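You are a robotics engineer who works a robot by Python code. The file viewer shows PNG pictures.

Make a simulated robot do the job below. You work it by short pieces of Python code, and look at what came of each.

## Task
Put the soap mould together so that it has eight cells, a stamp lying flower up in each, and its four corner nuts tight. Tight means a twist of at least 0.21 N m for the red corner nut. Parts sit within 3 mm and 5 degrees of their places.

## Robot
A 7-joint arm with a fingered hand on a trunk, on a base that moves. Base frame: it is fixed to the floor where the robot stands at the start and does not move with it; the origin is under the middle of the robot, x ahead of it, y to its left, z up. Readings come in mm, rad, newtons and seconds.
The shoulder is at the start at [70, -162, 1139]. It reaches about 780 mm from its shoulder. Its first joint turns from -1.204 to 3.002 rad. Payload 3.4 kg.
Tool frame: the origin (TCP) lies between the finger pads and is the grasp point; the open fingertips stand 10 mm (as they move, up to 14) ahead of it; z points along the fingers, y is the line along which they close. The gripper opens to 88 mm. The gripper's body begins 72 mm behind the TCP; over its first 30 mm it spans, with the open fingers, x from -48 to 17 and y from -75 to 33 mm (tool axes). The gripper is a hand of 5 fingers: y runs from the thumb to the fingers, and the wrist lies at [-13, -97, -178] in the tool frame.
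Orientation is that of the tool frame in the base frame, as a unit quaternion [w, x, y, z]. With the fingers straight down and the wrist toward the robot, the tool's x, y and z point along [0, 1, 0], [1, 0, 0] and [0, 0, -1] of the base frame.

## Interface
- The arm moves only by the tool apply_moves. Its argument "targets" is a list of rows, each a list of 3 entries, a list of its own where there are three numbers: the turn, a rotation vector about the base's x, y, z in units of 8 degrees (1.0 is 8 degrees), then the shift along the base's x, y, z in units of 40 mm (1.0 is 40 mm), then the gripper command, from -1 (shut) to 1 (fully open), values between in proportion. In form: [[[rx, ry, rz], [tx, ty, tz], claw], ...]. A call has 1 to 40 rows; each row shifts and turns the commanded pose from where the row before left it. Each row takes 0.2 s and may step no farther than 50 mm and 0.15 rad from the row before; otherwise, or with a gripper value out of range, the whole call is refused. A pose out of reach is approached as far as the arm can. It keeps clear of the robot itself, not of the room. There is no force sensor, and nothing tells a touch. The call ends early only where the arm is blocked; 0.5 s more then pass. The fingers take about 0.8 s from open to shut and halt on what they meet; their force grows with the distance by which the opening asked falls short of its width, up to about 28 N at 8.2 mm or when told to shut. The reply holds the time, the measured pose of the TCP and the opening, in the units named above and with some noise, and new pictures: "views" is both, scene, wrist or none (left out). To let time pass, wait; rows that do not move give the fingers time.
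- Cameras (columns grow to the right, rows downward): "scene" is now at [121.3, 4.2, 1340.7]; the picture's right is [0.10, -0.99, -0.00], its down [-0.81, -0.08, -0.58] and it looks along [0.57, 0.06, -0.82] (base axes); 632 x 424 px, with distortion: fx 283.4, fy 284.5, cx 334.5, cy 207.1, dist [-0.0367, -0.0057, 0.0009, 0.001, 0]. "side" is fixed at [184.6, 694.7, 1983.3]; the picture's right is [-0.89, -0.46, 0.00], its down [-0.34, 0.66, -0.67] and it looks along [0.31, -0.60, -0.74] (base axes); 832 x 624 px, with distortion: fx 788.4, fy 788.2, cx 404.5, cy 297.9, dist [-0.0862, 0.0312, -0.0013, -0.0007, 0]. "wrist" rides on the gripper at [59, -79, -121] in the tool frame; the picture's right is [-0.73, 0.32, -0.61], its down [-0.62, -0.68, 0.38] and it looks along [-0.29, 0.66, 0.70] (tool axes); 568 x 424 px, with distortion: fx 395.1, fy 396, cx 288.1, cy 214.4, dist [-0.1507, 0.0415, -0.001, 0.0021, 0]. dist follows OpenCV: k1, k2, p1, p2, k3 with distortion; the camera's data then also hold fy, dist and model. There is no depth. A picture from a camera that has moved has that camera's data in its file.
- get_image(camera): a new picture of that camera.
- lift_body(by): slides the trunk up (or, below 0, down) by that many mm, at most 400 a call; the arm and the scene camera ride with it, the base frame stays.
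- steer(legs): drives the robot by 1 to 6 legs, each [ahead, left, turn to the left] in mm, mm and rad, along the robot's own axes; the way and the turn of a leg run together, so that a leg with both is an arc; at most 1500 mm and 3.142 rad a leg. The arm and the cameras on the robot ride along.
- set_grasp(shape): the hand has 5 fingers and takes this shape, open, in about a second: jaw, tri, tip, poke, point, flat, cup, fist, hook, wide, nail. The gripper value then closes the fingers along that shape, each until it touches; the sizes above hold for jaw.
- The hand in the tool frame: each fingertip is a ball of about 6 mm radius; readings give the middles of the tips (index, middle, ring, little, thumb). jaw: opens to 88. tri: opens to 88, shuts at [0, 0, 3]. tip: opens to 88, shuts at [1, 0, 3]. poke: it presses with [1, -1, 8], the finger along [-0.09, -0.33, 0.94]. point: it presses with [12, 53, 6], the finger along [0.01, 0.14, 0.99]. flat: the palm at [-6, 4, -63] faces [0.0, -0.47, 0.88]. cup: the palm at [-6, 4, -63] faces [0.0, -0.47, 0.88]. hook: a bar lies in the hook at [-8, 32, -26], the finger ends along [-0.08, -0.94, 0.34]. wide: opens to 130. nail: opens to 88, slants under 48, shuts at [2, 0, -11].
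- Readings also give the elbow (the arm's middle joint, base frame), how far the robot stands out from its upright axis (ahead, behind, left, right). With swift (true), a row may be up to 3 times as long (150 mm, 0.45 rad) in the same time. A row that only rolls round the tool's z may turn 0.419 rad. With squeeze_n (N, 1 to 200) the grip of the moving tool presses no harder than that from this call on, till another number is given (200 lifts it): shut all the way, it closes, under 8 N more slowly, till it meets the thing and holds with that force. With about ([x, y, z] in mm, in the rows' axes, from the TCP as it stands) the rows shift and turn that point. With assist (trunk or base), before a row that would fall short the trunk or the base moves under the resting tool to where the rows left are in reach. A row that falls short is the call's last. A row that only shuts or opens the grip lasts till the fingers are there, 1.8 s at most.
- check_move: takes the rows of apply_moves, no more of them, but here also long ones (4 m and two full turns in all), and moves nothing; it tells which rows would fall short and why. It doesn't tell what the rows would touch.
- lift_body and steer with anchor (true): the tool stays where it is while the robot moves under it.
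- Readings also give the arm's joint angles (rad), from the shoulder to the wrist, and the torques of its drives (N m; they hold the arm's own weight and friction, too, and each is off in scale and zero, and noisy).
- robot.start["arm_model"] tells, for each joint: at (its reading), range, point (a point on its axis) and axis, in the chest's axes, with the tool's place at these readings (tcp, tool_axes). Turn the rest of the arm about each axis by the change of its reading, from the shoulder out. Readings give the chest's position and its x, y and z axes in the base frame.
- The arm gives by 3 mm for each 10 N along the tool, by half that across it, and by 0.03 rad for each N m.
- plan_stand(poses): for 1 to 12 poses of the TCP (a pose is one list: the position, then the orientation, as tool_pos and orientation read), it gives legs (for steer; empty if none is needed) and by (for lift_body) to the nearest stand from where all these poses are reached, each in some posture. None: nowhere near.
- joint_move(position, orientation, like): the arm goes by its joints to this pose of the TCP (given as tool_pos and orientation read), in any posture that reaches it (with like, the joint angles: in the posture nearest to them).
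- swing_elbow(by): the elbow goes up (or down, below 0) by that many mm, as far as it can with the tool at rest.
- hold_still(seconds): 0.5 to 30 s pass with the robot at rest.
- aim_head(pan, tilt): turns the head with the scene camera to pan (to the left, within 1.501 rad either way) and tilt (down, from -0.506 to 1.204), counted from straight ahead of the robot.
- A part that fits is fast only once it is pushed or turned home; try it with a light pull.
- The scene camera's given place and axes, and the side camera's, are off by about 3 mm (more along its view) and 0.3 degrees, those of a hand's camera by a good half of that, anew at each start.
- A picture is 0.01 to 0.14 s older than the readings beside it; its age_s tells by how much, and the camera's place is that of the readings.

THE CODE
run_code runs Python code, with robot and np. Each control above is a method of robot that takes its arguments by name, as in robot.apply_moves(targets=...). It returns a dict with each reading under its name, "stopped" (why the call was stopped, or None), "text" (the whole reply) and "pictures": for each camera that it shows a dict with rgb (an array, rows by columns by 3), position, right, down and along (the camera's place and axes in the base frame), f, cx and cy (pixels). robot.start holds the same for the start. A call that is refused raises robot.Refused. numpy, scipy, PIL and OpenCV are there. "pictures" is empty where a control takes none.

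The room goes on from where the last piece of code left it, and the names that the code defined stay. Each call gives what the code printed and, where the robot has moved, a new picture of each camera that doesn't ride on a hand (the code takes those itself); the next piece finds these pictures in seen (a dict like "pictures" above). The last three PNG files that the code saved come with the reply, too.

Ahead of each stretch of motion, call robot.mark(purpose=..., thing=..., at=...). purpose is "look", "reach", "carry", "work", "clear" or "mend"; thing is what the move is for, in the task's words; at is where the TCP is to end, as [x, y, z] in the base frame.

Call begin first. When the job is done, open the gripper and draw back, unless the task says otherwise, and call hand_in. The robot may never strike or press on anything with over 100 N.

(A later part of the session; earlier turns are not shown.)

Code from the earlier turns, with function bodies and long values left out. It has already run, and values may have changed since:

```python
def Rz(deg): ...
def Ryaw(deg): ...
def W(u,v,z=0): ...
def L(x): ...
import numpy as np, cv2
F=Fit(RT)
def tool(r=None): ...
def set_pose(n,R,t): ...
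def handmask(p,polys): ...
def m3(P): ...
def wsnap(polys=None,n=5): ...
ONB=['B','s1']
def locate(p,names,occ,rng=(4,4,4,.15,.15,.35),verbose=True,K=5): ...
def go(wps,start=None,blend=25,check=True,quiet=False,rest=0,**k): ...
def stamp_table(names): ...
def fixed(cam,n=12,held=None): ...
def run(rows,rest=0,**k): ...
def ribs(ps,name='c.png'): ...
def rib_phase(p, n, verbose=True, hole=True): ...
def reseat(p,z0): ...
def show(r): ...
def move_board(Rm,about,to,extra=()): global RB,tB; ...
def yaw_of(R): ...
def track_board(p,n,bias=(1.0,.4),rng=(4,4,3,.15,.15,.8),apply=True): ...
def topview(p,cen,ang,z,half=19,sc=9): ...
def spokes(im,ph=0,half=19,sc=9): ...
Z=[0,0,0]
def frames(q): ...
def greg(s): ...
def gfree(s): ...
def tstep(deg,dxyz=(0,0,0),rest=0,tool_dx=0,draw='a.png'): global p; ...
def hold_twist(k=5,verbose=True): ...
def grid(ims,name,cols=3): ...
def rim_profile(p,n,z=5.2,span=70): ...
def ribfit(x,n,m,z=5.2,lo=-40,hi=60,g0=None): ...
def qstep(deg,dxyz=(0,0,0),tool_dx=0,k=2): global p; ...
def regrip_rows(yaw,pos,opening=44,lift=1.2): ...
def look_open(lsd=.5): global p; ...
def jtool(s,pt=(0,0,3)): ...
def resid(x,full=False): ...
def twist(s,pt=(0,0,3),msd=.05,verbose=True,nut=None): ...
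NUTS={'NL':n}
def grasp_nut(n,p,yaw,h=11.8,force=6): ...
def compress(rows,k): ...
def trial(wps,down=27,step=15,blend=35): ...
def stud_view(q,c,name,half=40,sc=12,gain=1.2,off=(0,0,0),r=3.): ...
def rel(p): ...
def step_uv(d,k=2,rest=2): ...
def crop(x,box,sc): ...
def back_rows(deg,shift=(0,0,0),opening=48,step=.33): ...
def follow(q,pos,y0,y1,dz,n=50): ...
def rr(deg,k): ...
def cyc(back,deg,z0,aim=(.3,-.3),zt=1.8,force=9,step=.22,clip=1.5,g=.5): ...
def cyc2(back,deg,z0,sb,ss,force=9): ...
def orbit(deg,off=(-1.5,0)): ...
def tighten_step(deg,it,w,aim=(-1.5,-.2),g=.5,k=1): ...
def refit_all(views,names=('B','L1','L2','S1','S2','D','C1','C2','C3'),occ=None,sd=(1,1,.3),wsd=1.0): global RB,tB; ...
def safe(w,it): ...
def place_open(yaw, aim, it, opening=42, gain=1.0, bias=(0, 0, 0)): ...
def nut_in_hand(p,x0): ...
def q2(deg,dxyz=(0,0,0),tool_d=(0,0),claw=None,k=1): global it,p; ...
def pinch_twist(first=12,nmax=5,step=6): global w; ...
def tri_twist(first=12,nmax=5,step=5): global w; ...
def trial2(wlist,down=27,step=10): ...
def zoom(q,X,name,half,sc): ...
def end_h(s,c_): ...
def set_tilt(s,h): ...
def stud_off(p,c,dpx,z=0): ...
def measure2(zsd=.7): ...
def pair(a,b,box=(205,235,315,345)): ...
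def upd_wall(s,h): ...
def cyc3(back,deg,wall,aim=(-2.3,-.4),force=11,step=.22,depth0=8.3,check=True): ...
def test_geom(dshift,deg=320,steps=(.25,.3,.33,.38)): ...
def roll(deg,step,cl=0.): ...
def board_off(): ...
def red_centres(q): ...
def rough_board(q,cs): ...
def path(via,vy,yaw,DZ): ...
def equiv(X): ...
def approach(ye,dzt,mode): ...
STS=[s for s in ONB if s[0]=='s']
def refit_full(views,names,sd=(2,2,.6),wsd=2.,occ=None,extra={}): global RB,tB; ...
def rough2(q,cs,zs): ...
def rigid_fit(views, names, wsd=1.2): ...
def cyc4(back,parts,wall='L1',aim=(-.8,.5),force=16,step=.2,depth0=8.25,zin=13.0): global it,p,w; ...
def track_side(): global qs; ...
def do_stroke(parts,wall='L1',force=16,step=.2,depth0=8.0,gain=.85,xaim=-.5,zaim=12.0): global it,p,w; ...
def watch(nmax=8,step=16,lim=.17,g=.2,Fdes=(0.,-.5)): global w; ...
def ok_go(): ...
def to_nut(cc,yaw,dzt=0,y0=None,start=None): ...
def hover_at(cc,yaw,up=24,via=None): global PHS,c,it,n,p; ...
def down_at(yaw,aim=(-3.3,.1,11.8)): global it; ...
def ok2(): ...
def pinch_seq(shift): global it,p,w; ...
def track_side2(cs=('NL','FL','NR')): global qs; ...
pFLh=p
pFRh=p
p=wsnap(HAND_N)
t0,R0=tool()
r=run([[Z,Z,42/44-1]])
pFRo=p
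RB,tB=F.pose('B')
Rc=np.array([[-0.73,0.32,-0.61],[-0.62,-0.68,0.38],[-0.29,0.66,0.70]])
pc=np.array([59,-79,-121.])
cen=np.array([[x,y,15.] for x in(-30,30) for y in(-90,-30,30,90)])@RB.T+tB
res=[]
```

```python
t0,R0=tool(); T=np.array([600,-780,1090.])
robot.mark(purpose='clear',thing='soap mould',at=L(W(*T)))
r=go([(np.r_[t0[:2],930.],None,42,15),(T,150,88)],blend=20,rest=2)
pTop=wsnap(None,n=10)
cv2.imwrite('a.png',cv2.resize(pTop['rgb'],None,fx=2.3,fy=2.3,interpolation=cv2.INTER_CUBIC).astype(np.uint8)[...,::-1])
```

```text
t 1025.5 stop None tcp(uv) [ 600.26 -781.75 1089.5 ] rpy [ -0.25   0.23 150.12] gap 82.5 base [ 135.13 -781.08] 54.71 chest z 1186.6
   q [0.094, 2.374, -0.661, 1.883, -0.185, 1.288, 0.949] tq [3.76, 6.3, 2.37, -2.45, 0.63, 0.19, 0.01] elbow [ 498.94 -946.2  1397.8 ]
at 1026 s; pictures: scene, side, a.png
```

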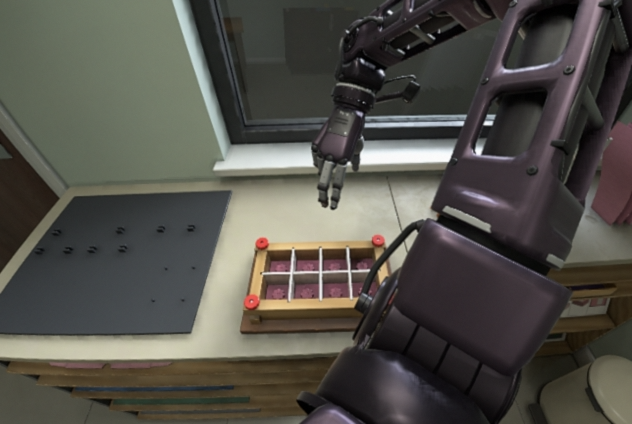

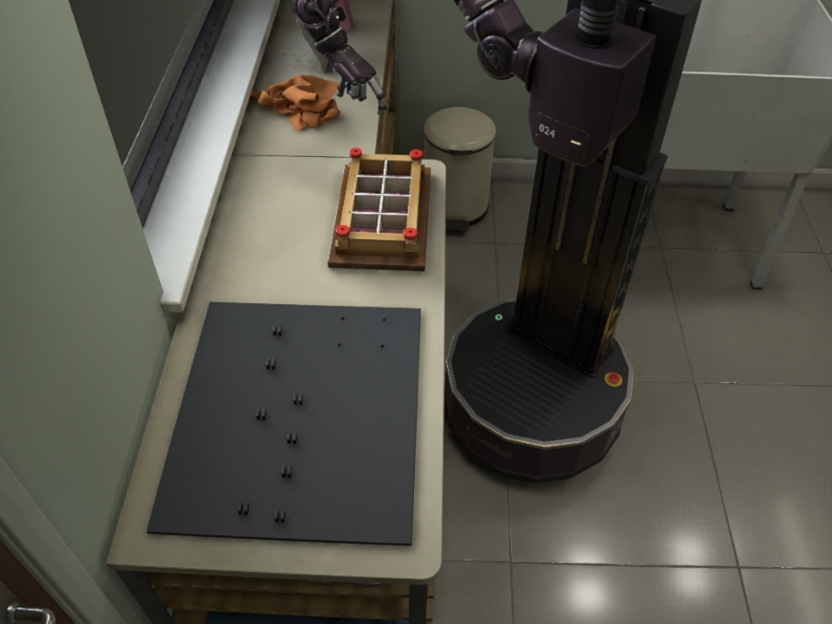

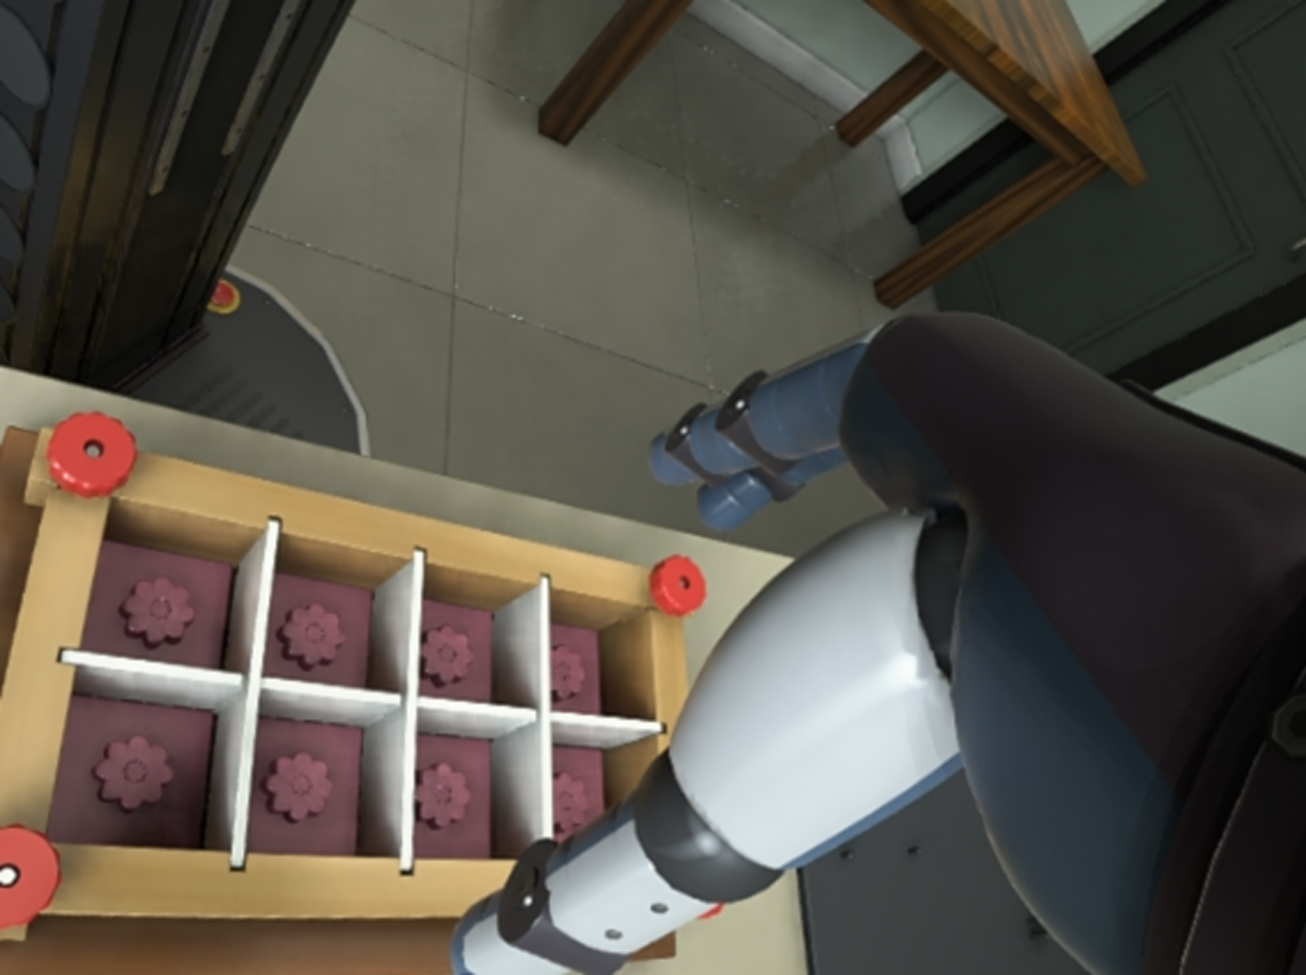

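```python
RB,tB=F.pose('B')
def reset(s,x,y,yaw=None,z=None):
    R,t=F.pose(s); b=(t-tB)@RB; Rr=RB.T@R; a=np.degrees(np.arctan2(Rr[1,0],Rr[0,0])); a=round(a/90)*90 if yaw is None else yaw
    set_pose(s,RB@Rz(a),tB+RB@np.array([x,y,b[2] if z is None else z]))
reset('D',0,0); reset('C1',0,60); reset('C2',0,0); reset('C3',0,-60)
for s in STS:
    b=(F.pose(s)[1]-tB)@RB; reset(s,30*np.sign(b[0]),np.sign(b[1])*(30 if abs(b[1])<60 else 90))
poly=[(np.array([[445,975],[450,915],[520,850],[625,790],[665,745],[680,670],[760,575],[830,530],[700,535],[640,480],[650,425],[880,310],[1306,440],[1306,975]])/2.3).tolist()]
handmask(pTop,poly)
locate(pTop,ONB,ONB)
qsc=fixed('scene'); qsd=fixed('side')
refit_full([pTop,pFRh,pFRo,pFLh,qsc,qsd],list(ONB))
stamp_table(STS); board_off()
RB,tB=F.pose('B')
for s in ONB:
    R,t=F.pose(s); Rr=RB.T@R; print(s,((t-tB)@RB).round(1),'yaw %.1f'%np.degrees(np.arctan2(Rr[1,0],Rr[0,0])),'z axis',Rr[:,2].round(3))
F.draw(pTop,ONB,'a.png',occ=ONB,gain=1.15)
```

```text
locate [545, 545, 544, 542, 231] n=1328 med 0.31 inl 0.74 [ 2.38 -3.7  -0.5   0.15 -0.08 -0.03] sd [0.35 0.28 0.22]
   scene 1215 med|r| 0.22 inl 0.87
[ 1.1  -0.47 -0.26 -0.03 -0.02 -0.02]
   side 1056 med|r| 0.24 inl 0.90
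[ 1.11 -1.11 -0.11  0.01 -0.01  0.  ]
   wrist 1693 med|r| 0.21 inl 0.85
   wrist 1043 med|r| 0.18 inl 0.82
   wrist 1564 med|r| 0.17 inl 0.90
   wrist 1578 med|r| 0.19 inl 0.88
   scene 843 med|r| 0.22 inl 0.87
   side 729 med|r| 0.25 inl 0.82
{'B': [0.62, 0.83, 0.0], 's1': [0.02, -0.52, 0.18], 's8': [-1.27, -0.51, 0.92], 's6': [-0.95, -0.72, 0.31], 's7': [-1.14, 0.47, -0.09], 's2': [-0.41, -0.4, -0.27], 's3': [-1.18, -0.63, -0.26], 's4': [-0.38, -0.33, -0.39], 'S2': [0.23, 1.01, -0.1], 's5': [-1.43, -0.39, -0.27], 'S1': [0.69, 0.76, -0.03], 'L1': [-0.36, 1.67, -0.03], 'L2': [-0.19, 0.91, 0.15], 'D': [-1.0, 0.01, 0.23], 'C3': [-0.98, 1.43, -0.35], 'C2': [-1.21, 1.1, 0.01], 'C1': [-0.92, 0.65, 0.05], 'n2': [-0.22, 0.9, 0.0], 'n3': [0.05, -0.94, 0.0], 'n1': [-0.34, 0.81, 0.0], 'n4': [0.26, 0.86, 0.0]} {}
s1 [ 29.43 -91.36] rot 0.2 x 2.7 56.1 y -118.1 -64.7
s8 [ 28.13 -31.38] rot 0.9 x 1.1 55.2 y -58.4 -4.3
s6 [-31.54 -91.58] rot 0.3 x -58.3 -4.8 y -118.4 -64.8
s7 [-31.75 -30.4 ] rot -0.1 x -58.4 -5.1 y -57.1 -3.7
s2 [29.   88.74] rot -0.3 x 2.2 55.7 y 62.0 115.5
s3 [-31.76  88.5 ] rot -0.3 x -58.5 -5.0 y 61.8 115.2
s4 [29.03 28.82] rot -0.4 x 2.2 55.8 y 2.0 55.6
s5 [-32.02  28.73] rot -0.3 x -58.8 -5.3 y 2.0 55.5
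board off start [ 7.2 20.7  0. ] |22.0| turn 3.0
B [0. 0. 0.] yaw -0.0 z axis [0. 0. 1.]
s1 [ 29.4 -91.4   0. ] yaw -89.8 z axis [0. 0. 1.]
s8 [ 28.1 -31.4   0. ] yaw 0.9 z axis [0. 0. 1.]
s6 [-31.5 -91.6   0. ] yaw 0.3 z axis [0. 0. 1.]
s7 [-31.8 -30.4   0. ] yaw -90.1 z axis [0. 0. 1.]
s2 [29.  88.7  0. ] yaw -90.3 z axis [0. 0. 1.]
s3 [-31.8  88.5   0. ] yaw -0.3 z axis [0. 0. 1.]
s4 [29.  28.8  0. ] yaw -90.4 z axis [0. 0. 1.]
S2 [ -1.  128.2  -0. ] yaw -179.9 z axis [0. 0. 1.]
s5 [-32.   28.7   0. ] yaw -0.3 z axis [0. 0. 1.]
S1 [  -0.8 -128.5    0.2] yaw -0.2 z axis [0. 0. 1.]
L1 [67.   0.9  0. ] yaw 90.1 z axis [0. 0. 1.]
L2 [-69.    0.1   0. ] yaw -89.9 z axis [0. 0. 1.]
D [-1.6 -0.9  2.3] yaw 90.2 z axis [0. 0. 1.]
C3 [ -1.6 -59.4   2.3] yaw -0.3 z axis [0. 0. 1.]
C2 [-1.8  0.2  2.6] yaw 0.0 z axis [0. 0. 1.]
C1 [-1.5 59.8  2.9] yaw 0.0 z axis [0. 0. 1.]
n2 [ 67.6 128.6  47.6] yaw 1.3 z axis [0. 0. 1.]
n3 [-67.8 127.3  48.6] yaw 1.3 z axis [0. 0. 1.]
n1 [ -68.4 -127.7   47.8] yaw -2.9 z axis [0. 0. 1.]
n4 [  67.9 -127.3   47.8] yaw 1.3 z axis [-0.  0.  1.]
at 1026 s; pictures: a.png
```

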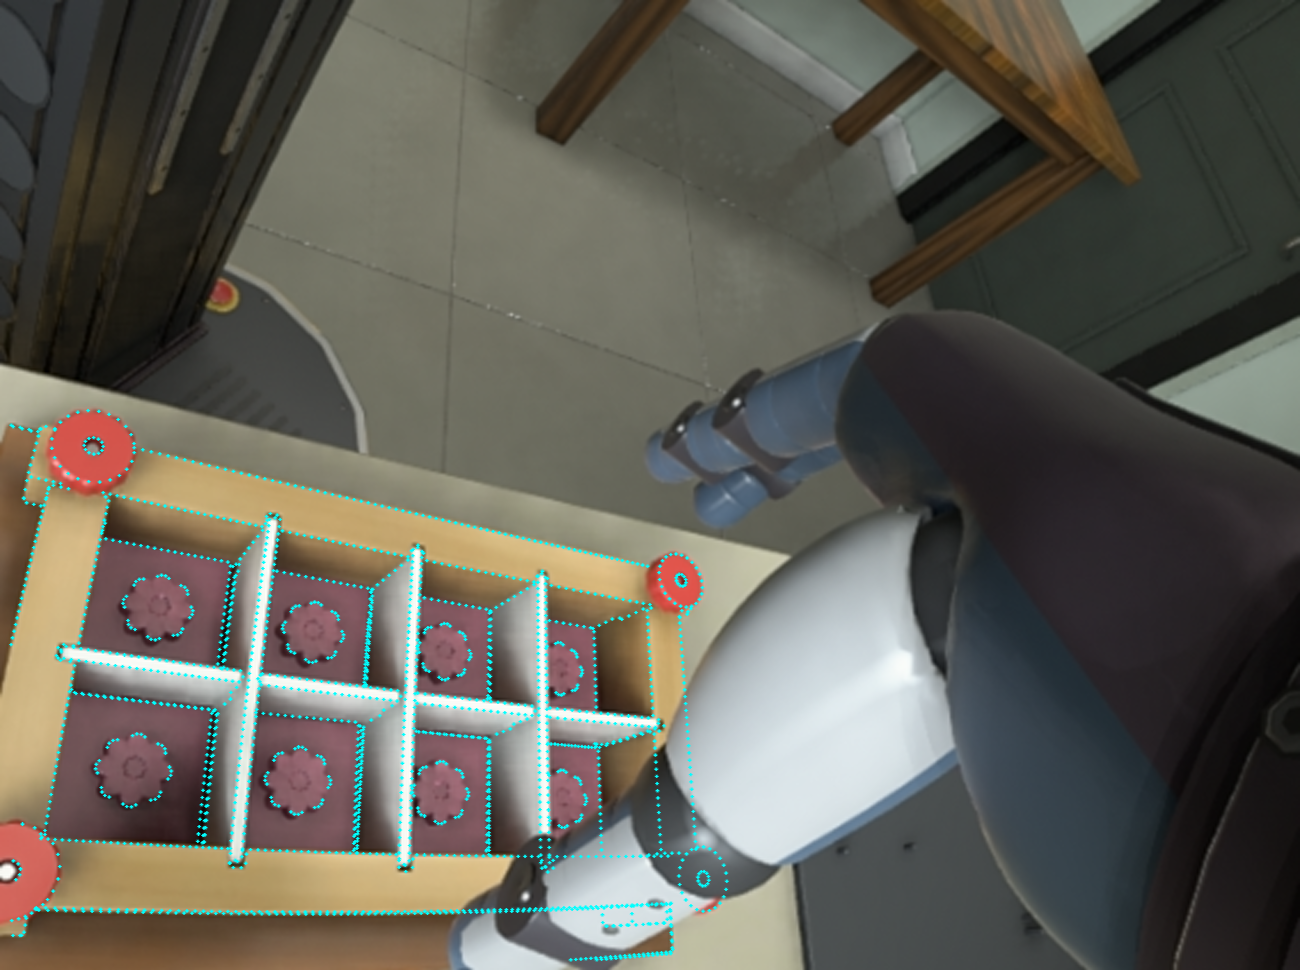

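```python
ex={}
for s in ['S1','S2','L1','L2','D','C1','C2','C3']: ex[s+'.z']=2.; ex[s+'.rx']=1.; ex[s+'.ry']=1.
for s in STS: ex[s+'.z']=1.5
for s in NUTS.values(): ex[s+'.z']=2.
Gs=dict(F.G)
refit_full([pTop,pFRh,pFRo,pFLh,qsc,qsd],list(ONB),extra=ex)
RB,tB=F.pose('B')
for s in ONB:
    R,t=F.pose(s); Rr=RB.T@R; print(s,((t-tB)@RB).round(1),'yaw %.1f'%((np.degrees(np.arctan2(Rr[1,0],Rr[0,0]))+45)%90-45),'tilt %.1f'%np.degrees(np.arccos(min(1,Rr[2,2]))))
a=np.array(robot.start['pictures']['side']['rgb']).astype(np.uint8); b=np.clip(qsd['rgb'],0,255).astype(np.uint8)
cv2.imwrite('a.png',np.hstack([a,b])[...,::-1])
cv2.imwrite('b.png',cv2.resize(b[130:285,310:455],None,fx=6,fy=6,interpolation=cv2.INTER_CUBIC)[...,::-1])
```

```text
wrist 1762 med|r| 0.17 inl 0.88
   wrist 974 med|r| 0.16 inl 0.83
   wrist 1518 med|r| 0.15 inl 0.88
   wrist 1578 med|r| 0.14 inl 0.90
   scene 853 med|r| 0.20 inl 0.91
   side 712 med|r| 0.31 inl 0.81
{'B': [-0.31, 0.25, 0.0], 's1': [-0.47, 0.41, 0.2], 's8': [0.45, 0.45, -0.36], 's6': [-0.28, 0.27, 0.14], 's7': [-0.35, 0.26, -0.1], 's2': [-0.46, 0.16, 0.3], 's3': [-0.31, 0.26, 0.03], 's4': [-0.37, 0.19, -0.22], 'S2': [-0.43, 0.52, -0.14], 's5': [-0.06, 0.21, -0.1], 'S1': [-0.37, 0.47, -0.03], 'L1': [-0.42, -0.16, 0.01], 'L2': [-0.81, 0.47, -0.07], 'D': [-0.45, 0.19, -0.05], 'C3': [-0.19, -0.44, 0.4], 'C2': [-0.43, 0.29, 0.07], 'C1': [0.12, 0.18, -0.08], 'n2': [-0.42, 0.32, 0.0], 'n3': [-1.15, 1.13, 0.0], 'n1': [-0.09, 0.1, 0.0], 'n4': [-0.47, 0.36, 0.0]} {'S1.z': -0.13, 'S1.rx': 0.16, 'S1.ry': -0.04, 'S2.z': -0.26, 'S2.rx': -0.23, 'S2.ry': 0.15, 'L1.z': 0.1, 'L1.rx': 0.02, 'L1.ry': 0.17, 'L2.z': -0.01, 'L2.rx': -0.61, 'L2.ry': 0.11, 'D.z': 3.21, 'D.rx': 0.72, 'D.ry': -0.1, 'C1.z': 3.25, 'C1.rx': 0.03, 'C1.ry': -0.39, 'C2.z': 2.9, 'C2.rx': 0.36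, 'C2.ry': -0.06, 'C3.z': 2.8, 'C3.rx': -0.26, 'C3.ry': 0.12, 's1.z': -0.3, 's8.z': -0.11, 's6.z': -0.03, 's7.z': -0.32, 's2.z': 0.0, 's3.z': 0.03, 's4.z': 0.26, 's5.z': 0.39, 'n3.z': 47.56, 'n2.z': 47.27, 'n1.z': 47.93, 'n4.z': 47.43}
B [0. 0. 0.] yaw 0.0 tilt 0.0
s1 [ 29.3 -91.2  -0.3] yaw 0.4 tilt 0.0
s8 [ 28.9 -31.2  -0.1] yaw 0.6 tilt 0.0
s6 [-31.5 -91.6  -0. ] yaw 0.4 tilt 0.0
s7 [-31.8 -30.4  -0.3] yaw -0.2 tilt 0.0
s2 [28.9 88.7  0. ] yaw 0.0 tilt 0.0
s3 [-31.8  88.5   0. ] yaw -0.2 tilt 0.0
s4 [29.  28.8  0.3] yaw -0.6 tilt 0.0
S2 [ -1.1 128.5  -0.3] yaw -0.1 tilt 0.3
s5 [-31.8  28.7   0.4] yaw -0.4 tilt 0.0
S1 [  -0.9 -128.3   -0.1] yaw -0.2 tilt 0.2
L1 [66.9  0.5  0.1] yaw 0.1 tilt 0.2
L2 [-69.5   0.3  -0. ] yaw 0.0 tilt 0.6
D [-1.7 -0.9  3.2] yaw 0.2 tilt 0.7
C3 [ -1.5 -60.1   2.8] yaw 0.0 tilt 0.3
C2 [-2.   0.3  2.9] yaw 0.1 tilt 0.4
C1 [-1.1 59.7  3.2] yaw -0.0 tilt 0.4
n2 [ 67.5 128.6  47.3] yaw 1.3 tilt 0.1
n3 [-68.7 128.2  47.6] yaw 1.3 tilt 0.2
n1 [ -68.2 -127.9   47.9] yaw -2.9 tilt 0.2
n4 [  67.7 -127.1   47.4] yaw 1.3 tilt 0.2
at 1026 s; pictures: a.png, b.png
```

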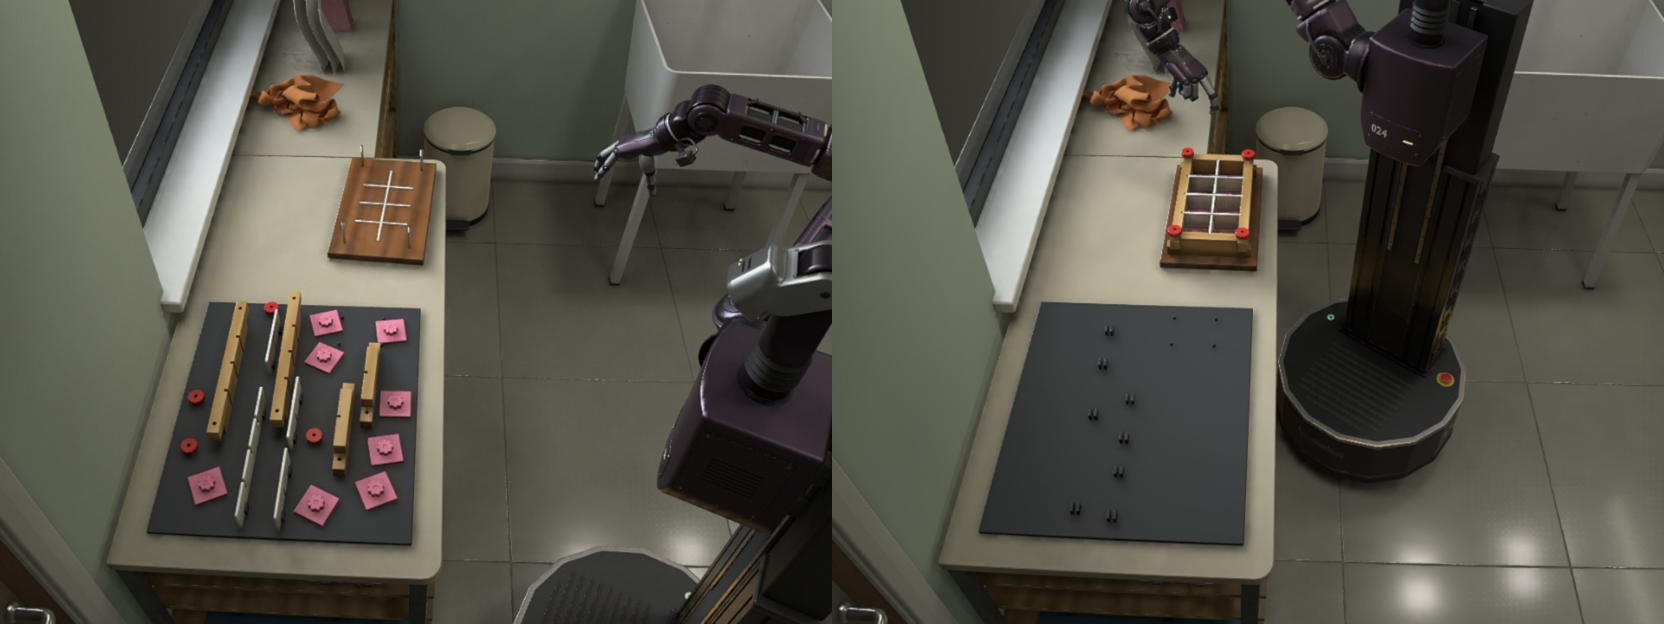

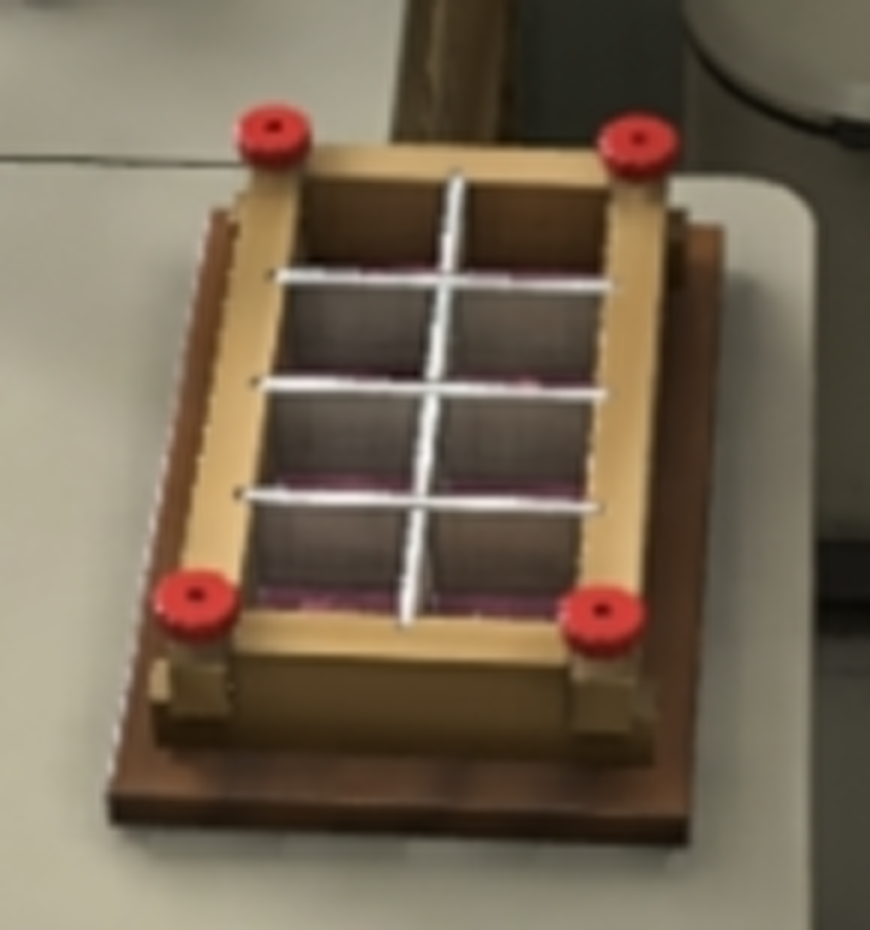

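Request:
hand_in()

```text
Handed in.
```

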